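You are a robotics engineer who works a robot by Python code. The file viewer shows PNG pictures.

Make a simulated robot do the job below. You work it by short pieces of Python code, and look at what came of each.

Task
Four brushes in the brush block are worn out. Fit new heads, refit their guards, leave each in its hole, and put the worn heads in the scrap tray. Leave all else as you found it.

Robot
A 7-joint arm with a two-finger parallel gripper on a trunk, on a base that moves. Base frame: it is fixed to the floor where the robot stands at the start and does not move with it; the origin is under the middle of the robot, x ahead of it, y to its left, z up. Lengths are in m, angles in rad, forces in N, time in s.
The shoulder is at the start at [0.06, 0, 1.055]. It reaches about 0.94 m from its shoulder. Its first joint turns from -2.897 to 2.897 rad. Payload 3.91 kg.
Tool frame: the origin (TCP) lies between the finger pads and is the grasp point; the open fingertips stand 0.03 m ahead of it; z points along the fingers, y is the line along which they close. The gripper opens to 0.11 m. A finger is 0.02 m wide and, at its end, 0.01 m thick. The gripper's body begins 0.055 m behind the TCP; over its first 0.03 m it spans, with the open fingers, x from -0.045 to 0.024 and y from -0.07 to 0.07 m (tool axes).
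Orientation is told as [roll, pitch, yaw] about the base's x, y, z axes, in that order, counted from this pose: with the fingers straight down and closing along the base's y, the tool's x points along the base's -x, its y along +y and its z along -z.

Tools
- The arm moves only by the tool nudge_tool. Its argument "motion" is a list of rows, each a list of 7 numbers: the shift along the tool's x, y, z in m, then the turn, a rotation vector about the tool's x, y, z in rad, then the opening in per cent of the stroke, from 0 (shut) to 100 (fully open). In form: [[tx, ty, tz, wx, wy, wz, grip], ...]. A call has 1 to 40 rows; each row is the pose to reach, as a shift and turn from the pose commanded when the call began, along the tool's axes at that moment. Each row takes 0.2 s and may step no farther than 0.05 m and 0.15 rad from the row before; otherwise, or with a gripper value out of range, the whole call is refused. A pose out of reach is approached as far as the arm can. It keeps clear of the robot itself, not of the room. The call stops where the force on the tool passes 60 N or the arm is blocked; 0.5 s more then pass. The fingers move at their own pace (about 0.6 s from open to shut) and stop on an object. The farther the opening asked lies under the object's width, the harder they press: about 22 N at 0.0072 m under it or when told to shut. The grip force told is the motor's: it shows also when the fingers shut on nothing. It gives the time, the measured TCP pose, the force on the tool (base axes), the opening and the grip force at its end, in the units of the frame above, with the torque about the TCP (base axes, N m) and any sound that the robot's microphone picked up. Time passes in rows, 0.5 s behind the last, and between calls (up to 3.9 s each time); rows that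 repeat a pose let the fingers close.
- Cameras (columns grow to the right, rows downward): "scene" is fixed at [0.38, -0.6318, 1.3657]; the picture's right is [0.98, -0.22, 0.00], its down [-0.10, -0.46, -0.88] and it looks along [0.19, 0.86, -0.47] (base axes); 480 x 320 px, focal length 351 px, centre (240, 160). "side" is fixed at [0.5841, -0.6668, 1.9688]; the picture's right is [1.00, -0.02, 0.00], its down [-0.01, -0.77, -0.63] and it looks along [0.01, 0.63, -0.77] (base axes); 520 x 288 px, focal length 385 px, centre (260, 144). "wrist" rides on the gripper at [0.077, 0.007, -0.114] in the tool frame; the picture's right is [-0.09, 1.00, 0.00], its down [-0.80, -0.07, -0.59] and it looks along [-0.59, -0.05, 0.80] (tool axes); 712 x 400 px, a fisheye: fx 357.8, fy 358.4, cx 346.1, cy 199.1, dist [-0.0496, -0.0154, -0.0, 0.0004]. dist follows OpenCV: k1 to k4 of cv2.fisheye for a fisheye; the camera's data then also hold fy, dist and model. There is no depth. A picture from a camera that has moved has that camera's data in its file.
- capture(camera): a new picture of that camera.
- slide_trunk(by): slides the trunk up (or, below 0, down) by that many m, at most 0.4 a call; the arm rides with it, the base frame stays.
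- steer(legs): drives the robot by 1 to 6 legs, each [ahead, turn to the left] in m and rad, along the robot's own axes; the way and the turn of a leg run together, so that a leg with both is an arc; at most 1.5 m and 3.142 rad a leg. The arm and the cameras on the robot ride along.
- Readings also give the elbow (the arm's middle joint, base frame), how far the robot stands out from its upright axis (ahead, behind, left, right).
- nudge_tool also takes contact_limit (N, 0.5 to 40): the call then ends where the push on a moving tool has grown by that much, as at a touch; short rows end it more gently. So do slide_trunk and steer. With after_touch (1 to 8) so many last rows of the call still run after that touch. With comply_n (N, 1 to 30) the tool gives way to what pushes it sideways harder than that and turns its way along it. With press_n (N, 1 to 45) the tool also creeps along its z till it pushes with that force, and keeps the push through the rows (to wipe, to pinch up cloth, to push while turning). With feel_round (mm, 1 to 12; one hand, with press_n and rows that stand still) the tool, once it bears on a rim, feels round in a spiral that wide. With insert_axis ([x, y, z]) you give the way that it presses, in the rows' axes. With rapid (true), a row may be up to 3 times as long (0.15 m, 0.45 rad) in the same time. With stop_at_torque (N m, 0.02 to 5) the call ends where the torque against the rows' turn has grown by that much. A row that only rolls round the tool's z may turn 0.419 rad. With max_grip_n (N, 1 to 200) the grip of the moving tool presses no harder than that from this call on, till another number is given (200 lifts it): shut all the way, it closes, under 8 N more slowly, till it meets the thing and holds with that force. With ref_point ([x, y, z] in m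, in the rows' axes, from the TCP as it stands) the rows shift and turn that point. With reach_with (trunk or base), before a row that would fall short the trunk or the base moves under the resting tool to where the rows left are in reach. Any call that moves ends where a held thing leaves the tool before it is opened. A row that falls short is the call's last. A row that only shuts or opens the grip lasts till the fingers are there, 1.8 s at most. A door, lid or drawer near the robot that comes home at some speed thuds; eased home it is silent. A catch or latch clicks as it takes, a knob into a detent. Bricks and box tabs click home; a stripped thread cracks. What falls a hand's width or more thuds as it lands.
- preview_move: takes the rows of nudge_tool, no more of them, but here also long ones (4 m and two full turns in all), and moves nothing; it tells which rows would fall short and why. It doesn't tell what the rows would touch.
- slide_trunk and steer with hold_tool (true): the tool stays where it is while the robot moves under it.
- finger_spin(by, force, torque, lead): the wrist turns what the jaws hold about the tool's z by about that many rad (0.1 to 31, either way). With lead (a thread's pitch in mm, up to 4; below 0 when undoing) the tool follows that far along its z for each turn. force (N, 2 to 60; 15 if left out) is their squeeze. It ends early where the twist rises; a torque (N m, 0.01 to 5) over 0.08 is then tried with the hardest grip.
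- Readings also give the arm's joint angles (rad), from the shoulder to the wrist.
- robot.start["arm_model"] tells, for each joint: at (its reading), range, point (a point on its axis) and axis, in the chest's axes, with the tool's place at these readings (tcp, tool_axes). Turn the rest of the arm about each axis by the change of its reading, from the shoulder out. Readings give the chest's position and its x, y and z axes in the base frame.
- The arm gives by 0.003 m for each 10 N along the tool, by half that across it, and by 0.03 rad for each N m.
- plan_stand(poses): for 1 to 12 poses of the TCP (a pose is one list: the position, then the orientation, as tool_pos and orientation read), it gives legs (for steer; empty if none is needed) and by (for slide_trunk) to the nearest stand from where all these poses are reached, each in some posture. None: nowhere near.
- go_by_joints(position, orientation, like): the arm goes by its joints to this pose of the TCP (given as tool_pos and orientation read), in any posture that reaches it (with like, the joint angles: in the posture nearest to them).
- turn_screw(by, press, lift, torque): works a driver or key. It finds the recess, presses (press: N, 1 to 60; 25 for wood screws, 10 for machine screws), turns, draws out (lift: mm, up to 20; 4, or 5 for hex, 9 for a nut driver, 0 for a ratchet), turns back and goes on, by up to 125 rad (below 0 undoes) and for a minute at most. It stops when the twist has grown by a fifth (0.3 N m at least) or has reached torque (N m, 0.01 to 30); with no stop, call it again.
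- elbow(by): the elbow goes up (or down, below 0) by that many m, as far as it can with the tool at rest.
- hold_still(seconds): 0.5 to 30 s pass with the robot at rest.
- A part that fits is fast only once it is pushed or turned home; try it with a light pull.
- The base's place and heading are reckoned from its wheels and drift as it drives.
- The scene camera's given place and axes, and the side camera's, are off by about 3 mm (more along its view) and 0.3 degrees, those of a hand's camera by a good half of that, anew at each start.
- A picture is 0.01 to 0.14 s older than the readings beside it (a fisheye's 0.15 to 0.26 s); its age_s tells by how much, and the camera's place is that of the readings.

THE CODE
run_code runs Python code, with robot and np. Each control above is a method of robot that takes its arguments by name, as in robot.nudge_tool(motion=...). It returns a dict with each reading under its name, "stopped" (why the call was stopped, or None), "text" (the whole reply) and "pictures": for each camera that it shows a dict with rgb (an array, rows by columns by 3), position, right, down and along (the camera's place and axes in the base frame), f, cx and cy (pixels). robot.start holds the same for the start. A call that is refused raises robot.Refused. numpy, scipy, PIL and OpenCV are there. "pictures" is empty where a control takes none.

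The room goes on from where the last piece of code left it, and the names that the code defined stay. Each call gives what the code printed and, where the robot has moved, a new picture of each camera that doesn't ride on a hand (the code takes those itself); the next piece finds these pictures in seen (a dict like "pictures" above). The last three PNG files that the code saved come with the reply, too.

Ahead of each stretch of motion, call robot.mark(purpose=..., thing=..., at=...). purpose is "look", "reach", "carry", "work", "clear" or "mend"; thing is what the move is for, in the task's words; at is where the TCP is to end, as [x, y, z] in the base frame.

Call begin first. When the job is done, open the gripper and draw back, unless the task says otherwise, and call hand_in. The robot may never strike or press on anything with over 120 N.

Request:
begin()

```text
The code runs in /workdir/runs/start0.
clock: 0.0
tool_pos: [0.3915, 0.0562, 1.1609]
orientation: [-0.001, -0.001, 0.001]
wrist_force: [-0.3, -0.3, 0.8]
ft_torque: [0.0, -0.02, 0.01]
gripper_width: 0.1098
grasp_force: 0.1
joint angles: [-0.307, -0.12, -0.129, 2.0, -0.016, 1.26, 0.185]
elbow: [0.0576, -0.0098, 1.4364]
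trunk travel left (down, up): [-0.5, 0.11]
robot x, y, heading: [0.0016, -0.0022, 0.001]
stands out: [0.438, 0.25, 0.267, 0.258]
chest position: [-0.0, 0.0007, 1.0552]
chest axes: [[1.0, 0.0, 0.0], [0.0, 1.0, -0.0001], [0.0, 0.0001, 1.0]]
at 0 s; pictures: scene, side
```

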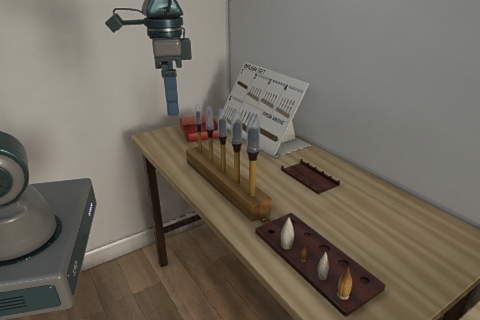

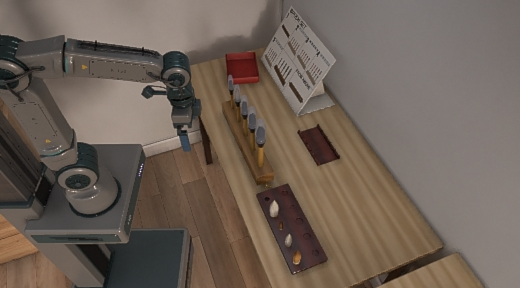

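```python
import numpy as np, cv2
from PIL import Image
print(robot.start.keys())
for k,v in robot.start.items():
    if k not in('pictures','text'): print(k,v)
for k,p in robot.start['pictures'].items():
    print(k,{a:b for a,b in p.items() if a!='rgb'})
def save(name,rgb,box=None,s=3):
    im=Image.fromarray(rgb)
    if box: im=im.crop(box)
    im=im.resize((int(im.width*s),int(im.height*s)),Image.LANCZOS); im.save(name)
w=robot.capture(camera='wrist')
print(w.keys())
wp=w['pictures']['wrist']
print({a:b for a,b in wp.items() if a!='rgb'})
save('w.png',wp['rgb'],s=2)
save('sc.png',robot.start['pictures']['scene']['rgb'],(150,40,400,320),4)
save('si.png',robot.start['pictures']['side']['rgb'],(190,0,380,288),4)
```

```text
dict_keys(['stopped', 'text', 'clock', 'tool_pos', 'orientation', 'wrist_force', 'ft_torque', 'gripper_width', 'grasp_force', 'joint angles', 'elbow', 'trunk travel left (down, up)', 'robot x, y, heading', 'stands out', 'chest position', 'chest axes', 'pictures', 'arm_model'])
stopped None
clock 0.0
tool_pos [0.3915, 0.0562, 1.1609]
orientation [-0.001, -0.001, 0.001]
wrist_force [-0.3, -0.3, 0.8]
ft_torque [0.0, -0.02, 0.01]
gripper_width 0.1098
grasp_force 0.1
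joint angles [-0.307, -0.12, -0.129, 2.0, -0.016, 1.26, 0.185]
elbow [0.0576, -0.0098, 1.4364]
trunk travel left (down, up) [-0.5, 0.11]
robot x, y, heading [0.0016, -0.0022, 0.001]
stands out [0.438, 0.25, 0.267, 0.258]
chest position [-0.0, 0.0007, 1.0552]
chest axes [[1.0, 0.0, 0.0], [0.0, 1.0, -0.0001], [0.0, 0.0001, 1.0]]
arm_model {'at': [-0.3077, -0.12025, -0.12863, 2.00067, -0.01606, 1.2603, 0.18483], 'range': [[-2.86234, 2.86234], [-1.46608, 2.05949], [-2.56563, 2.56563], [0.03491, 2.56563], [-2.86234, 2.86234], [-2.00713, 2.00713], [-3.00197, 3.00197]], 'point': [[0.06, -0.0001, -0.1599], [0.06, -0.0001, 0.0001], [0.047, -0.0042, 0.1132], [0.0535, -0.0073, 0.3818], [0.1698, 0.0138, 0.3836], [0.3925, 0.0555, 0.3108], [0.3925, 0.0555, 0.2408]], 'axis': [[0.0, 0.0001, -1.0], [-0.3028, 0.953, 0.0001], [-0.1143, -0.0364, 0.9928], [-0.1789, 0.9837, 0.0155], [0.9359, 0.175, -0.3056], [-0.1837, 0.983, 0.0002], [-0.0001, 0.0001, -1.0]], 'slides': [False, False, False, False, False, False, False], 'tcp': [0.3925, 0.0555, 0.1058], 'tool_axes': [[-1.0, 0.0, 0.0001], [0.0, 1.0, 0.0001], [-0.0001, 0.0001, -1.0]]}
scene {'position': array([ 0.38  , -0.6318,  1.3657]), 'right': array([ 0.9764, -0.2158,  0.    ]), 'down': array([-0.1025, -0.4638, -0.88  ]), 'along': array([ 0.1899,  0.8592, -0.475 ]), 'f': 350.6, 'cx': 240.0, 'cy': 160.0, 'age_s': 0.039}
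wrist {'position': array([0.3167, 0.0613, 1.275 ]), 'right': array([ 8.640e-02,  9.962e-01, -1.000e-04]), 'down': array([ 0.8016, -0.0694,  0.5939]), 'along': array([ 0.5917, -0.0513, -0.8046]), 'f': 357.8, 'cx': 346.1, 'cy': 199.1, 'fy': 358.4, 'dist': array([-0.0496, -0.0154, -0.    ,  0.0004]), 'model': 'fisheye', 'age_s': 0.2}
side {'position': array([ 0.5841, -0.6668,  1.9688]), 'right': array([ 0.9999, -0.0154,  0.    ]), 'down': array([-0.0119, -0.7735, -0.6337]), 'along': array([ 0.0097,  0.6337, -0.7735]), 'f': 385.3, 'cx': 260.0, 'cy': 144.0, 'age_s': 0.032}
dict_keys(['stopped', 'text', 'taken', 'pictures'])
{'position': array([0.3167, 0.0613, 1.275 ]), 'right': array([ 8.640e-02,  9.962e-01, -1.000e-04]), 'down': array([ 0.8016, -0.0694,  0.5939]), 'along': array([ 0.5917, -0.0513, -0.8046]), 'f': 357.8, 'cx': 346.1, 'cy': 199.1, 'fy': 358.4, 'dist': array([-0.0496, -0.0154, -0.    ,  0.0004]), 'model': 'fisheye', 'age_s': 0.2}
at 0 s; pictures: w.png, sc.png, si.png
```

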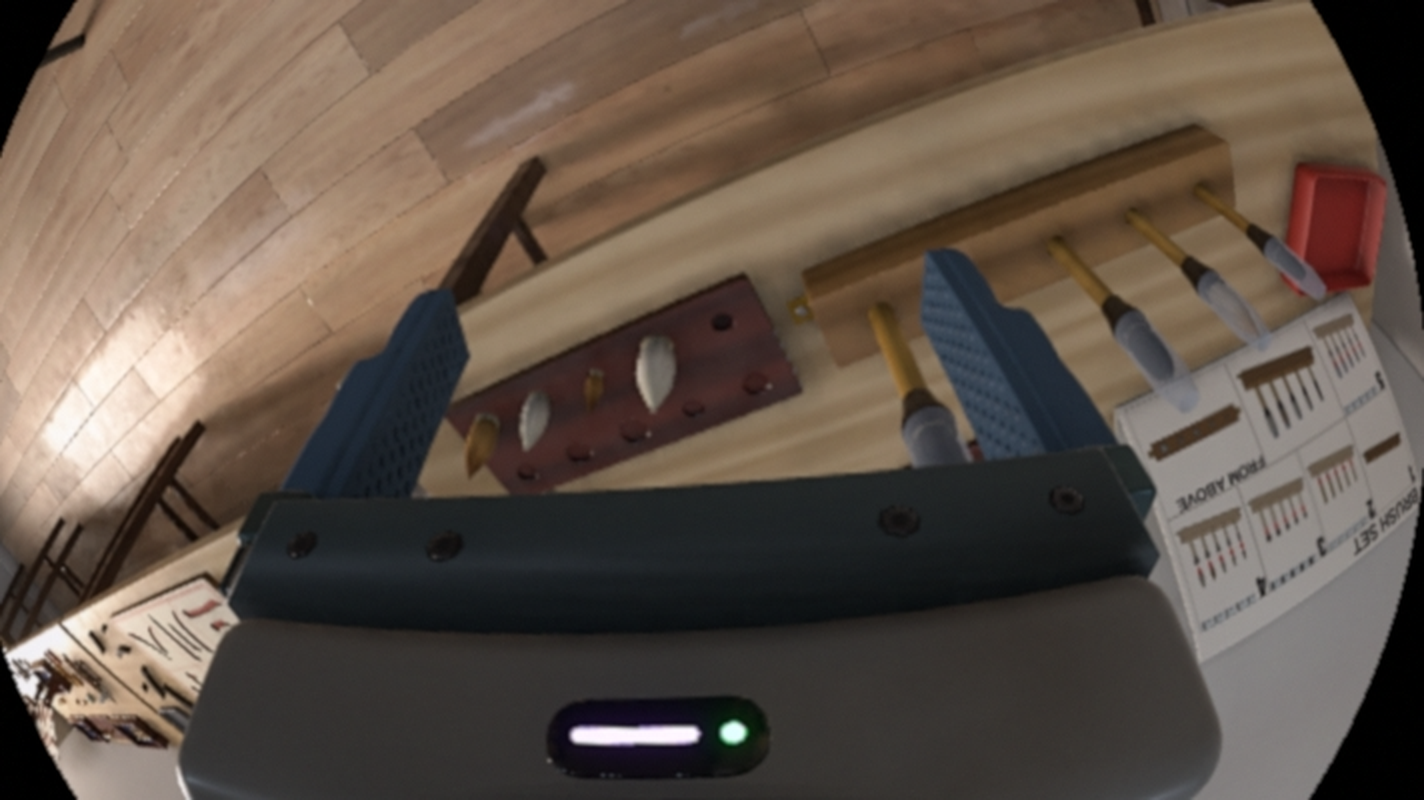

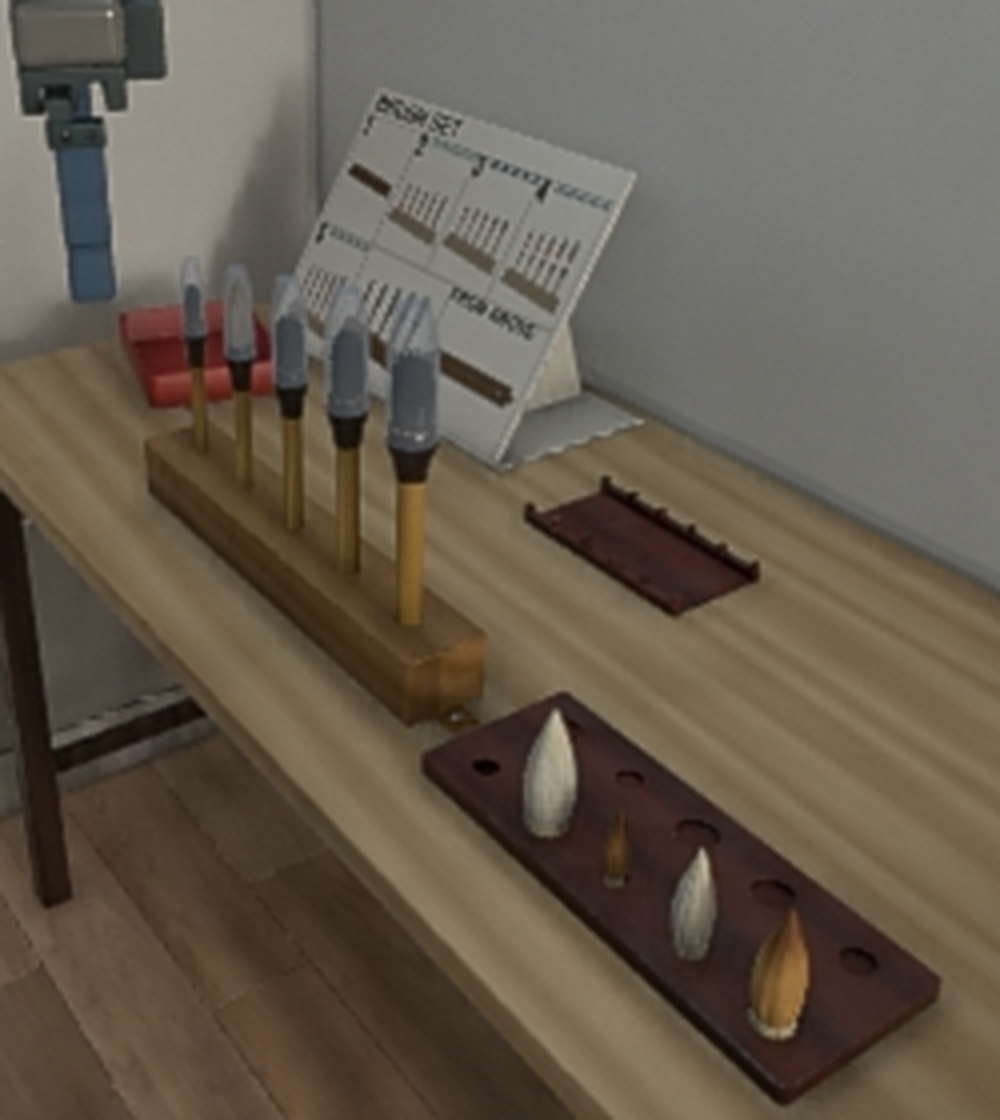

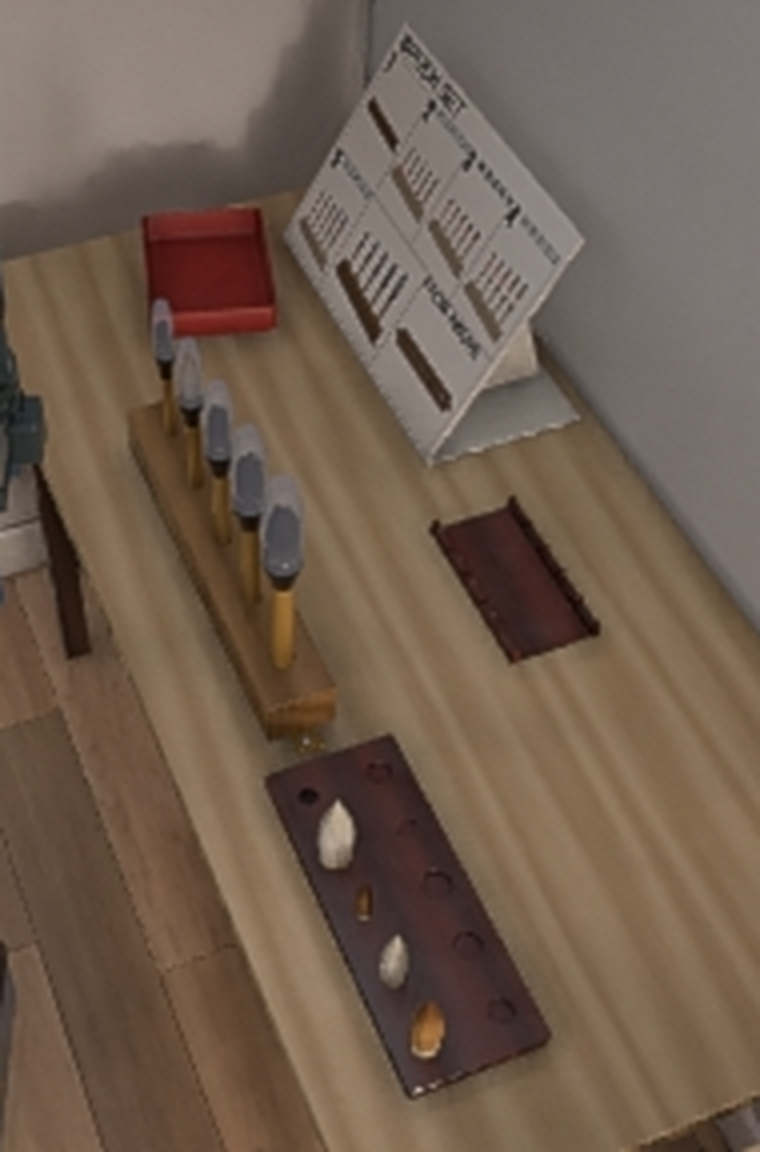

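```python
S0=robot.start['pictures']['scene']; D0=robot.start['pictures']['side']; W0=wp
save('a.png',S0['rgb'],(205,55,320,165),9)
im=Image.fromarray(W0['rgb']).crop((550,135,712,340)).rotate(180).resize((162*6,205*6),Image.LANCZOS); im.save('b.png')
save('c.png',S0['rgb'],(180,95,280,230),9)
```

```text
at 0 s; pictures: a.png, b.png, c.png
```

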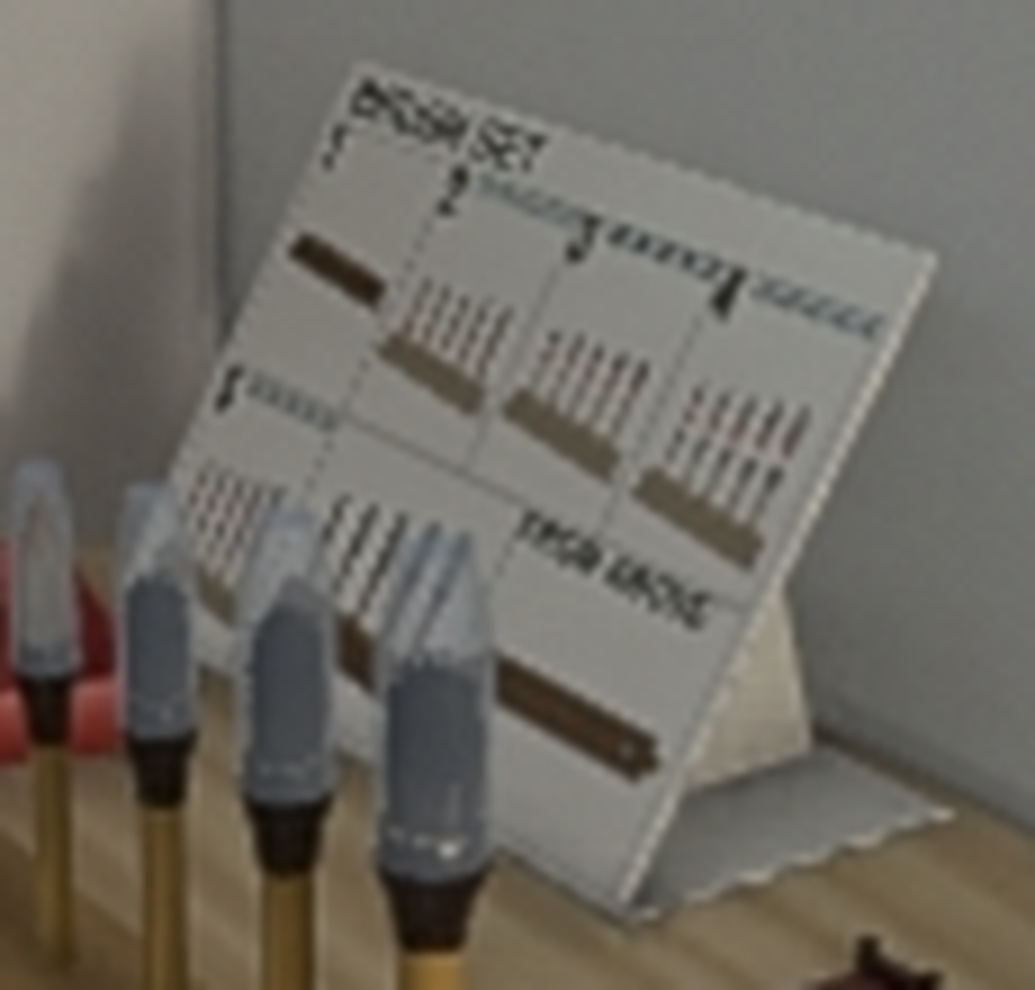

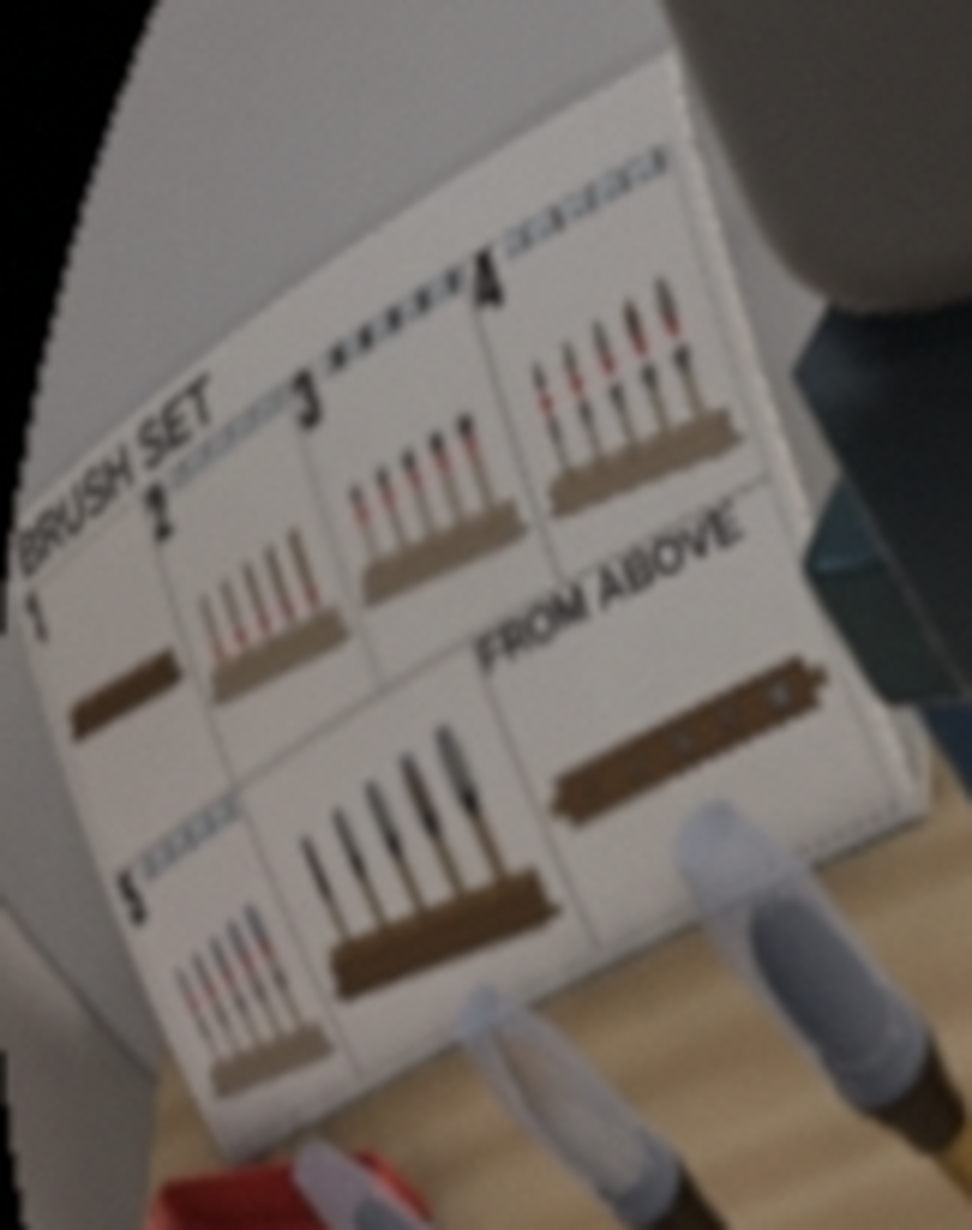

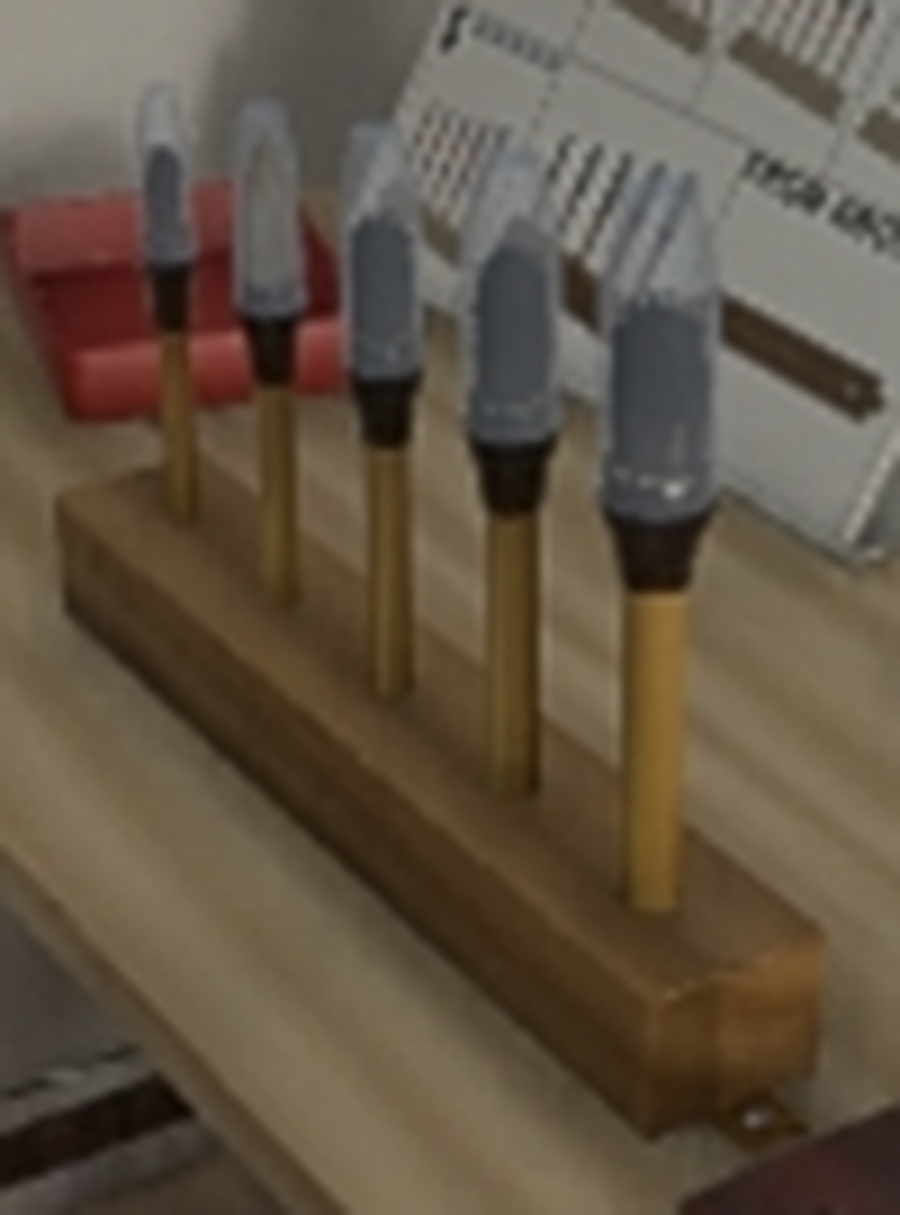

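```python
from PIL import ImageDraw
from scipy.spatial.transform import Rotation as Rot
from scipy.optimize import least_squares
def ray(p,u,v):
    x=(u-p['cx'])/p['f']; y=(v-p['cy'])/p.get('fy',p['f'])
    if p.get('model')=='fisheye':
        td=np.hypot(x,y); t=td; k=p['dist']
        for _ in range(20):
            t=td/(1+k[0]*t**2+k[1]*t**4+k[2]*t**6+k[3]*t**8)
        s=np.sin(t)/td if td>1e-9 else 1
        d=x*s*p['right']+y*s*p['down']+np.cos(t)*p['along']
    else:
        d=x*p['right']+y*p['down']+p['along']
    return np.array(p['position']),d/np.linalg.norm(d)
def proj(p,X):
    X=np.asarray(X,float); q=X-p['position']
    x=q@p['right']; y=q@p['down']; z=q@p['along']
    if p.get('model')=='fisheye':
        r=np.hypot(x,y); t=np.arctan2(r,z); k=p['dist']
        td=t*(1+k[0]*t**2+k[1]*t**4+k[2]*t**6+k[3]*t**8)
        s=td/np.maximum(r,1e-12)
        return np.stack([p['cx']+p['f']*x*s,p['cy']+p['fy']*y*s],-1)
    return np.stack([p['cx']+p['f']*x/z,p['cy']+p['f']*y/z],-1)
def tri(obs):
    A=np.zeros((3,3));b=np.zeros(3)
    for p,u,v in obs:
        o,d=ray(p,u,v); M=np.eye(3)-np.outer(d,d); A+=M;b+=M@o
    X=np.linalg.solve(A,b)
    return X,[np.round(proj(p,X)-[u,v],1) for p,u,v in obs]
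def onz(p,u,v,z):
    o,d=ray(p,u,v); return o+d*(z-o[2])/d[2]
def grid(name,p,box,s,step=10,pts=None,gain=1.0,lines=None):
    rgb=np.clip(p['rgb'].astype(float)*gain,0,255).astype(np.uint8)
    im=Image.fromarray(rgb).crop(box); im=im.resize((im.width*s,im.height*s),Image.BICUBIC)
    d=ImageDraw.Draw(im)
    f=lambda u,v:((u-box[0]+0.5)*s,(v-box[1]+0.5)*s)
    for u in range((box[0]//step+1)*step,box[2],step):
        x,_=f(u,0); d.line([x,0,x,8],fill=(255,255,0)); d.text((x+2,8),str(u),fill=(255,255,0))
        for v in range((box[1]//step+1)*step,box[3],step):
            x,y=f(u,v); d.ellipse([x-1,y-1,x+1,y+1],fill=(0,255,255))
    for v in range((box[1]//step+1)*step,box[3],step):
        _,y=f(0,v); d.line([0,y,8,y],fill=(255,255,0)); d.text((10,y-5),str(v),fill=(255,255,0))
    if pts is not None:
        for X in pts:
            x,y=f(*proj(p,X)); d.line([x-4,y,x+4,y],fill=(0,255,0)); d.line([x,y-4,x,y+4],fill=(0,255,0))
    if lines is not None:
        for L in lines:
            uv=proj(p,np.array(L)); d.line([f(*q) for q in uv],fill=(0,255,0))
    im.save(name)
grid('a.png',S0,(250,205,390,320),9,gain=1.5)
grid('b.png',D0,(250,178,335,278),11,gain=1.5)
grid('c.png',W0,(215,130,415,255),6,gain=1.5)
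```

```text
at 0 s; pictures: a.png, b.png, c.png
```

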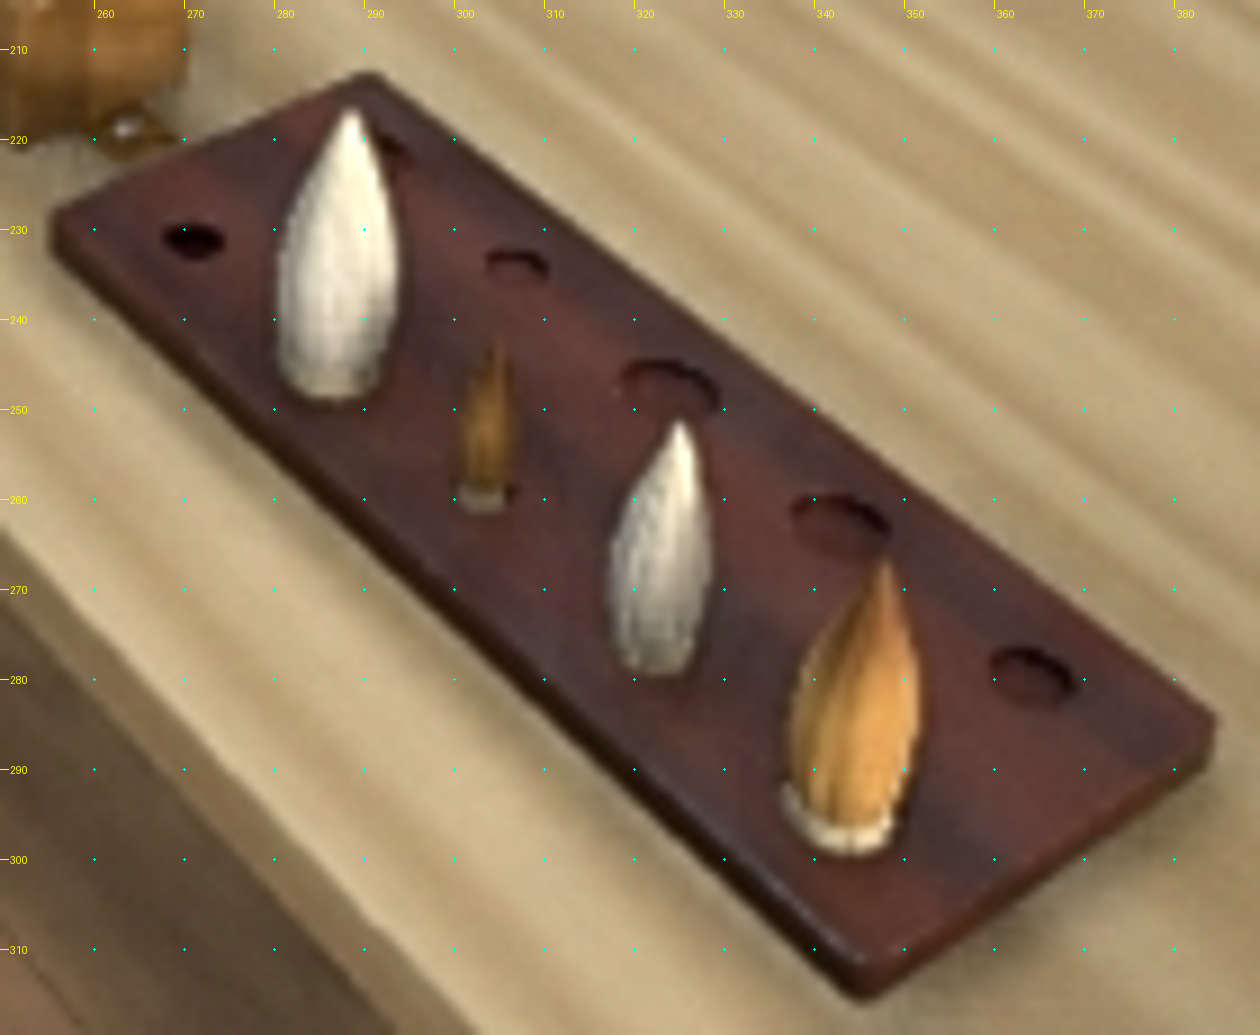

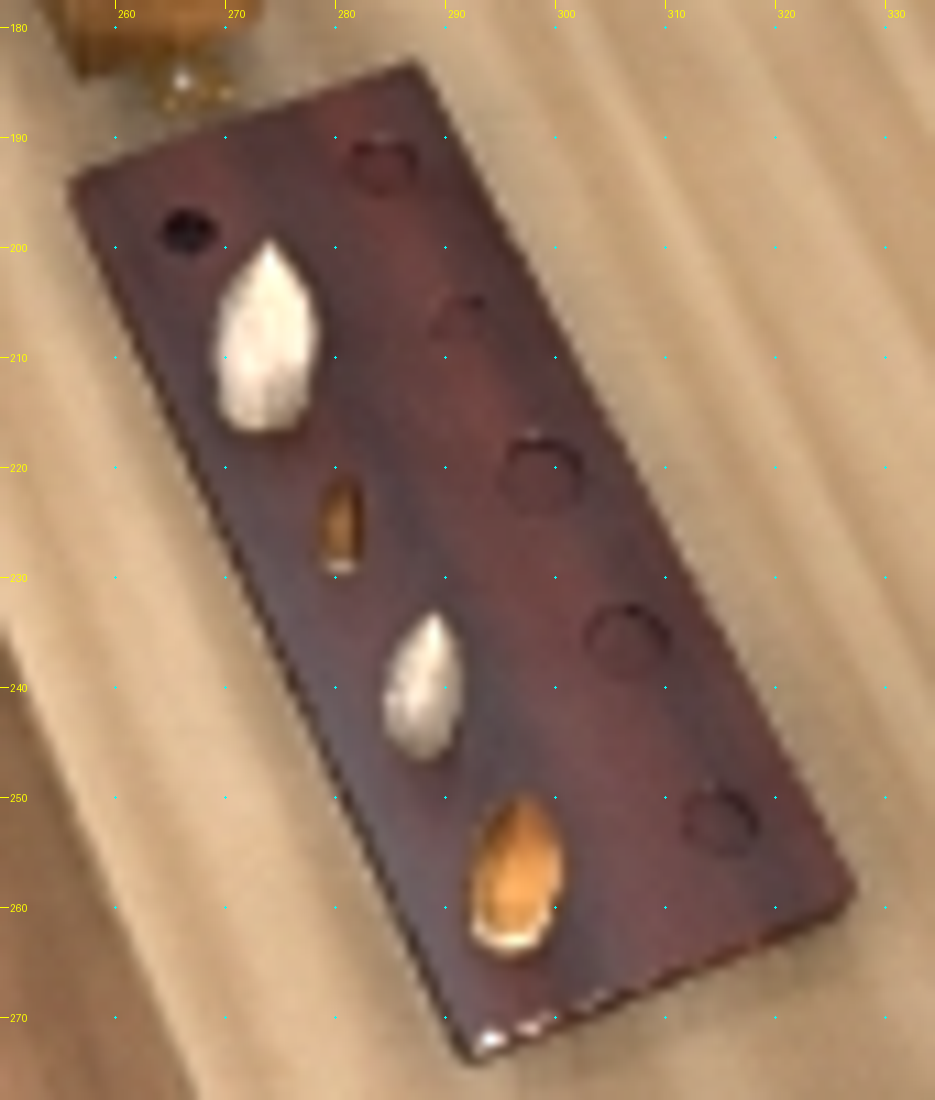

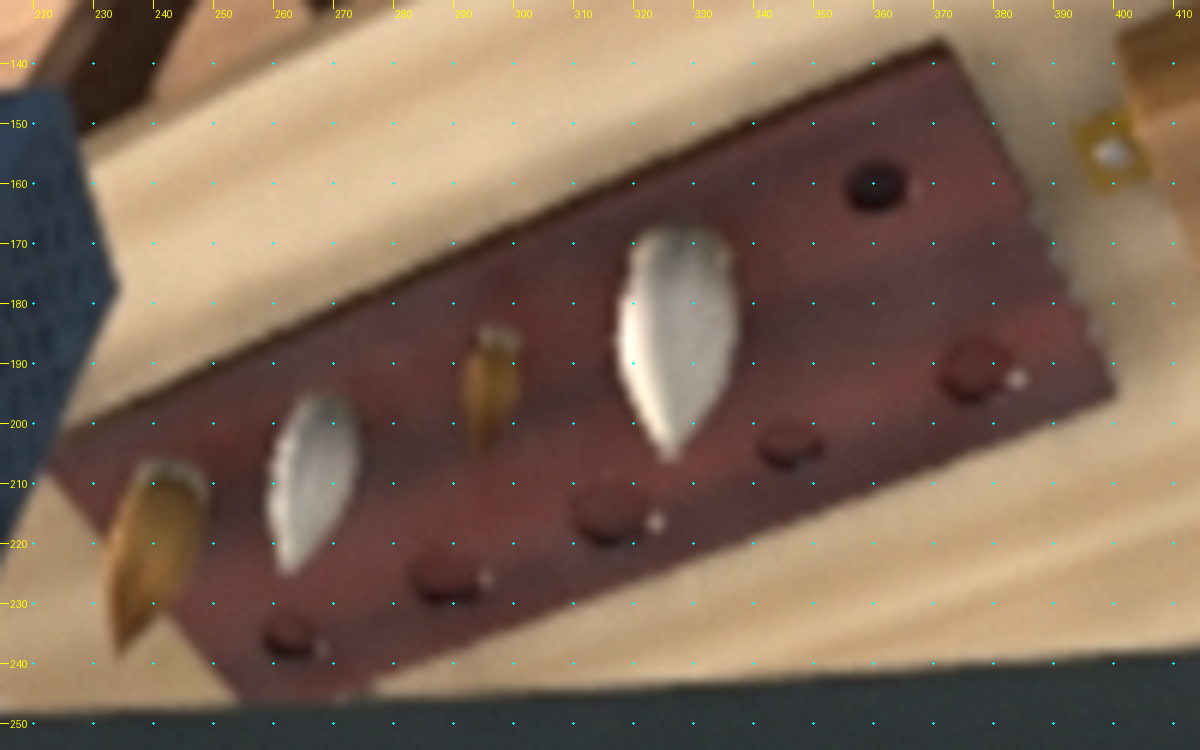

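```python
T={
'hole':[(S0,271,231.3),(D0,266.6,198.5),(W0,360.5,160.5)],
'tipA':[(S0,288.5,216.3),(D0,274,199),(W0,326,206.5)],
'tipB':[(S0,305,241.8),(D0,281,220),(W0,294.7,206)],
'tipC':[(S0,325.2,251),(D0,289,233),(W0,262.3,225.5)],
'tipD':[(S0,348,266),(D0,297.5,249),(W0,234.3,239)],
's1':[(D0,284.3,192.7),(W0,377,191.2)],
's2':[(S0,307,234.4),(D0,291.3,206.5),(W0,346,203.8)],
's3':[(S0,324,247.7),(D0,298.8,220.8),(W0,316.2,215.3)],
's4':[(S0,343,262.7),(D0,306.5,235.8),(W0,289,225.7)],
's5':[(S0,364.3,279.7),(D0,315,252.3),(W0,263,235.5)],
'c1':[(S0,255.3,228.7),(D0,255.8,194),(W0,372.5,138.5)],
'c2':[(S0,290.5,212.3),(D0,287.2,183),(W0,400.7,195.5)],
'c3':[(S0,384.7,284.3),(D0,327.5,257.7)],
'c4':[(S0,345.5,311.5),(D0,292.3,273)],
'screw':[(S0,263.5,219),(D0,266,185),(W0,400,154.8)],
}
for k,o in T.items():
    X,e=tri(o); print(k,X.round(4),e)
grid('a.png',S0,(180,95,280,230),9,gain=1.4)
grid('b.png',D0,(215,65,285,190),10,gain=1.4)
grid('c.png',W0,(395,55,700,245),4,gain=1.4)
```

```text
hole [0.6179 0.0614 0.7611] [array([ 0.2, -1. ]), array([-0.4,  1.2]), array([1.4, 0.2])]
tipA [0.6404 0.005  0.8498] [array([ 0.2, -1.3]), array([-0.3,  1.3]), array([ 1.4, -0.1])]
tipB [ 0.6629 -0.0521  0.8135] [array([ 0.1, -0.8]), array([-0.2,  0.7]), array([ 0.8, -0. ])]
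tipC [ 0.6846 -0.1093  0.8328] [array([ 0. , -0.8]), array([-0.3,  0.8]), array([0.8, 0.2])]
tipD [ 0.7073 -0.166   0.8386] [array([-0.3, -0.6]), array([-0.2,  0.7]), array([0.7, 0.4])]
s1 [0.683  0.086  0.7635] [array([-0.5,  0.6]), array([1.1, 1.1])]
s2 [0.7058 0.0289 0.7605] [array([ 0.1, -0.7]), array([-0.2,  0.8]), array([0.9, 0.1])]
s3 [ 0.7277 -0.0284  0.7611] [array([ 0.2, -0.6]), array([-0.4,  0.8]), array([0.9, 0.3])]
s4 [ 0.7498 -0.0847  0.7603] [array([-0.1, -0.6]), array([-0.2,  0.8]), array([0.8, 0.4])]
s5 [ 0.7722 -0.1429  0.7597] [array([ 0. , -0.4]), array([-0.4,  0.6]), array([0.7, 0.5])]
c1 [0.5797 0.0831 0.7588] [array([-0.1, -0.8]), array([-0.1,  1. ]), array([1.1, 0.3])]
c2 [0.6966 0.1288 0.7602] [array([ 0.3, -0.6]), array([-0.4,  0.9]), array([1.2, 0.3])]
c3 [ 0.8148 -0.1569  0.7502] [array([-0.5, -0.3]), array([0.2, 0.3])]
c4 [ 0.6946 -0.2064  0.7532] [array([-0.1, -0. ]), array([0., 0.])]
screw [0.6175 0.1284 0.7501] [array([ 0.5, -0.7]), array([-0.4,  0.7]), array([ 1. , -0.2])]
at 0 s; pictures: a.png, b.png, c.png
```

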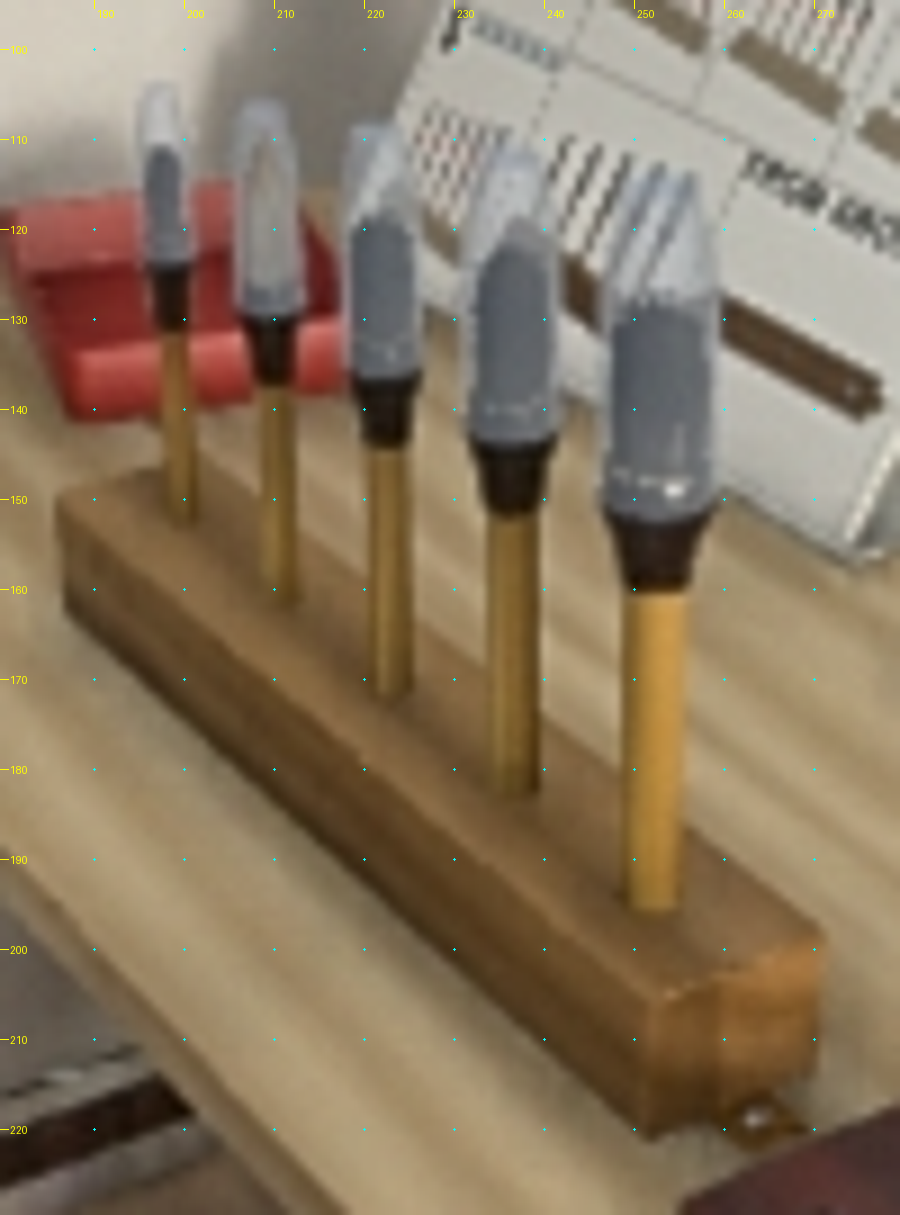

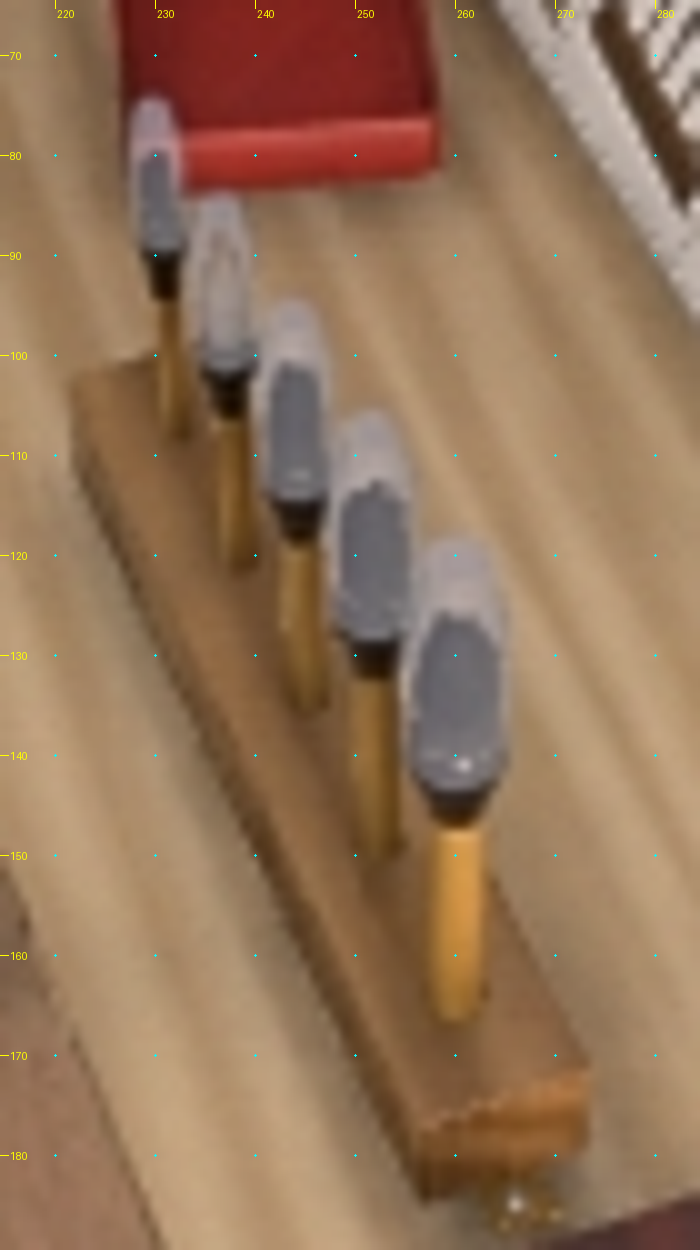

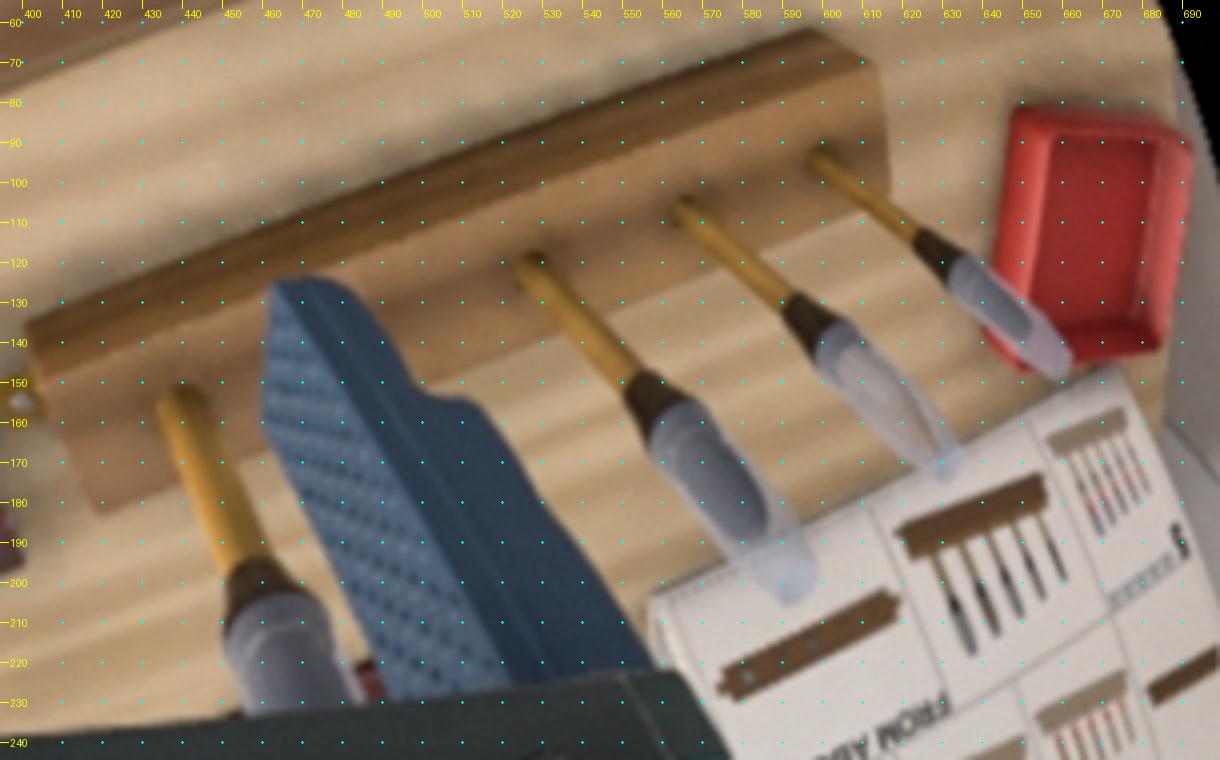

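```python
T2={
'f1':[(S0,199.8,151.8),(D0,232.2,107),(W0,598.7,93.5)],
'f2':[(S0,210.8,161),(D0,238.2,120.3),(W0,565.3,107)],
'f3':[(S0,223,171.2),(D0,245,134),(W0,527.5,121.5)],
'f4':[(S0,236.7,182),(D0,252.3,148.7)],
'f5':[(S0,252,194.3),(D0,260,164.7),(W0,439.5,155.5)],
't1':[(S0,197.3,104),(D0,229.6,74.8),(W0,660.3,146)],
't2':[(S0,208.7,106),(D0,236.5,84.5),(W0,632.3,171.5)],
't3':[(S0,221.3,108.8),(D0,243.7,95.7),(W0,594.5,201.5)],
't4':[(S0,236,111.2),(D0,251.8,107)],
't5':[(S0,252.7,114),(D0,260.6,120.3)],
'g1':[(S0,198.4,123),(D0,230.8,88.3),(W0,635.5,121.5)],
'g2':[(S0,209.7,128.7),(D0,237.3,100),(W0,603.3,141)],
'g3':[(S0,222.3,135),(D0,244.2,112.3),(W0,563.3,161.5)],
'g4':[(S0,236.3,142),(D0,252,125.8)],
'g5':[(S0,252.5,150),(D0,260.2,140.3),(W0,462.5,212)],
'b1':[(S0,186,149.7),(D0,221.6,102),(W0,613.5,71)],
'b2':[(S0,252.3,205),(D0,256.5,177.5),(W0,404,150.5)],
'b3':[(S0,271,198.3),(D0,273.5,171.7),(W0,419.5,183.5)],
'b2low':[(S0,251.7,221.5),(D0,257,185),(W0,400.3,135.5)],
}
for k,o in T2.items():
    X,e=tri(o); print(k,X.round(4),e)
grid('a.png',S0,(170,105,350,205),7,gain=1.4)
grid('b.png',D0,(215,35,350,175),8,gain=1.4)
```

```text
f1 [0.4824 0.4892 0.7974] [array([ 0.5, -0.3]), array([-0.3,  1.6]), array([2.9, 0.8])]
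f2 [0.5104 0.4101 0.8001] [array([ 0.4, -0.7]), array([-0.1,  1.5]), array([2.4, 0.1])]
f3 [0.539  0.3367 0.7987] [array([ 0.3, -0.8]), array([-0.2,  1.5]), array([2.2, 0. ])]
f4 [0.5693 0.2772 0.7871] [array([-0.3, -0.1]), array([0.2, 0.1])]
f5 [0.5964 0.1863 0.7986] [array([ 0. , -0.6]), array([-0.2,  1. ]), array([1.5, 0.5])]
t1 [0.484  0.4905 0.975 ] [array([ 0.5, -0.2]), array([0.1, 1.4]), array([2.9, 0. ])]
t2 [0.5126 0.4137 0.993 ] [array([ 0.7, -0.3]), array([-0.1,  1.5]), array([3.3, 0.1])]
t3 [0.5402 0.3365 1.0098] [array([ 0.9, -0.6]), array([-0.3,  1.4]), array([ 3. , -0.2])]
t4 [0.5698 0.2768 1.0197] [array([0.2, 0.1]), array([-0.1, -0.1])]
t5 [0.5981 0.1969 1.0385] [array([0.5, 0.2]), array([-0.4, -0.2])]
g1 [0.4832 0.4911 0.9056] [array([0.3, 0.1]), array([-0.2,  1. ]), array([2.4, 1.1])]
g2 [0.5117 0.4112 0.9166] [array([ 0.5, -0.2]), array([-0.2,  1.2]), array([2.5, 0.5])]
g3 [0.5393 0.3352 0.9253] [array([ 0.3, -0.3]), array([-0.3,  1.4]), array([3. , 1.2])]
g4 [0.5692 0.2737 0.926 ] [array([0.1, 0. ]), array([-0.1, -0.1])]
g5 [0.5962 0.186  0.9415] [array([ 0.4, -0.4]), array([-0.5,  1.2]), array([2.4, 1. ])]
b1 [0.4361 0.5237 0.794 ] [array([ 0.5, -0.3]), array([-0.2,  1.5]), array([2.8, 0.5])]
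b2 [0.5824 0.1282 0.8023] [array([-0. , -0.2]), array([-0.3,  0.6]), array([1.1, 0.8])]
b3 [0.6454 0.1545 0.799 ] [array([ 0.5, -0.7]), array([-0.4,  0.8]), array([ 1.1, -0.2])]
b2low [0.5835 0.1304 0.746 ] [array([ 0.4, -0.8]), array([-0.4,  1. ]), array([1.3, 0. ])]
at 0 s; pictures: a.png, b.png
```

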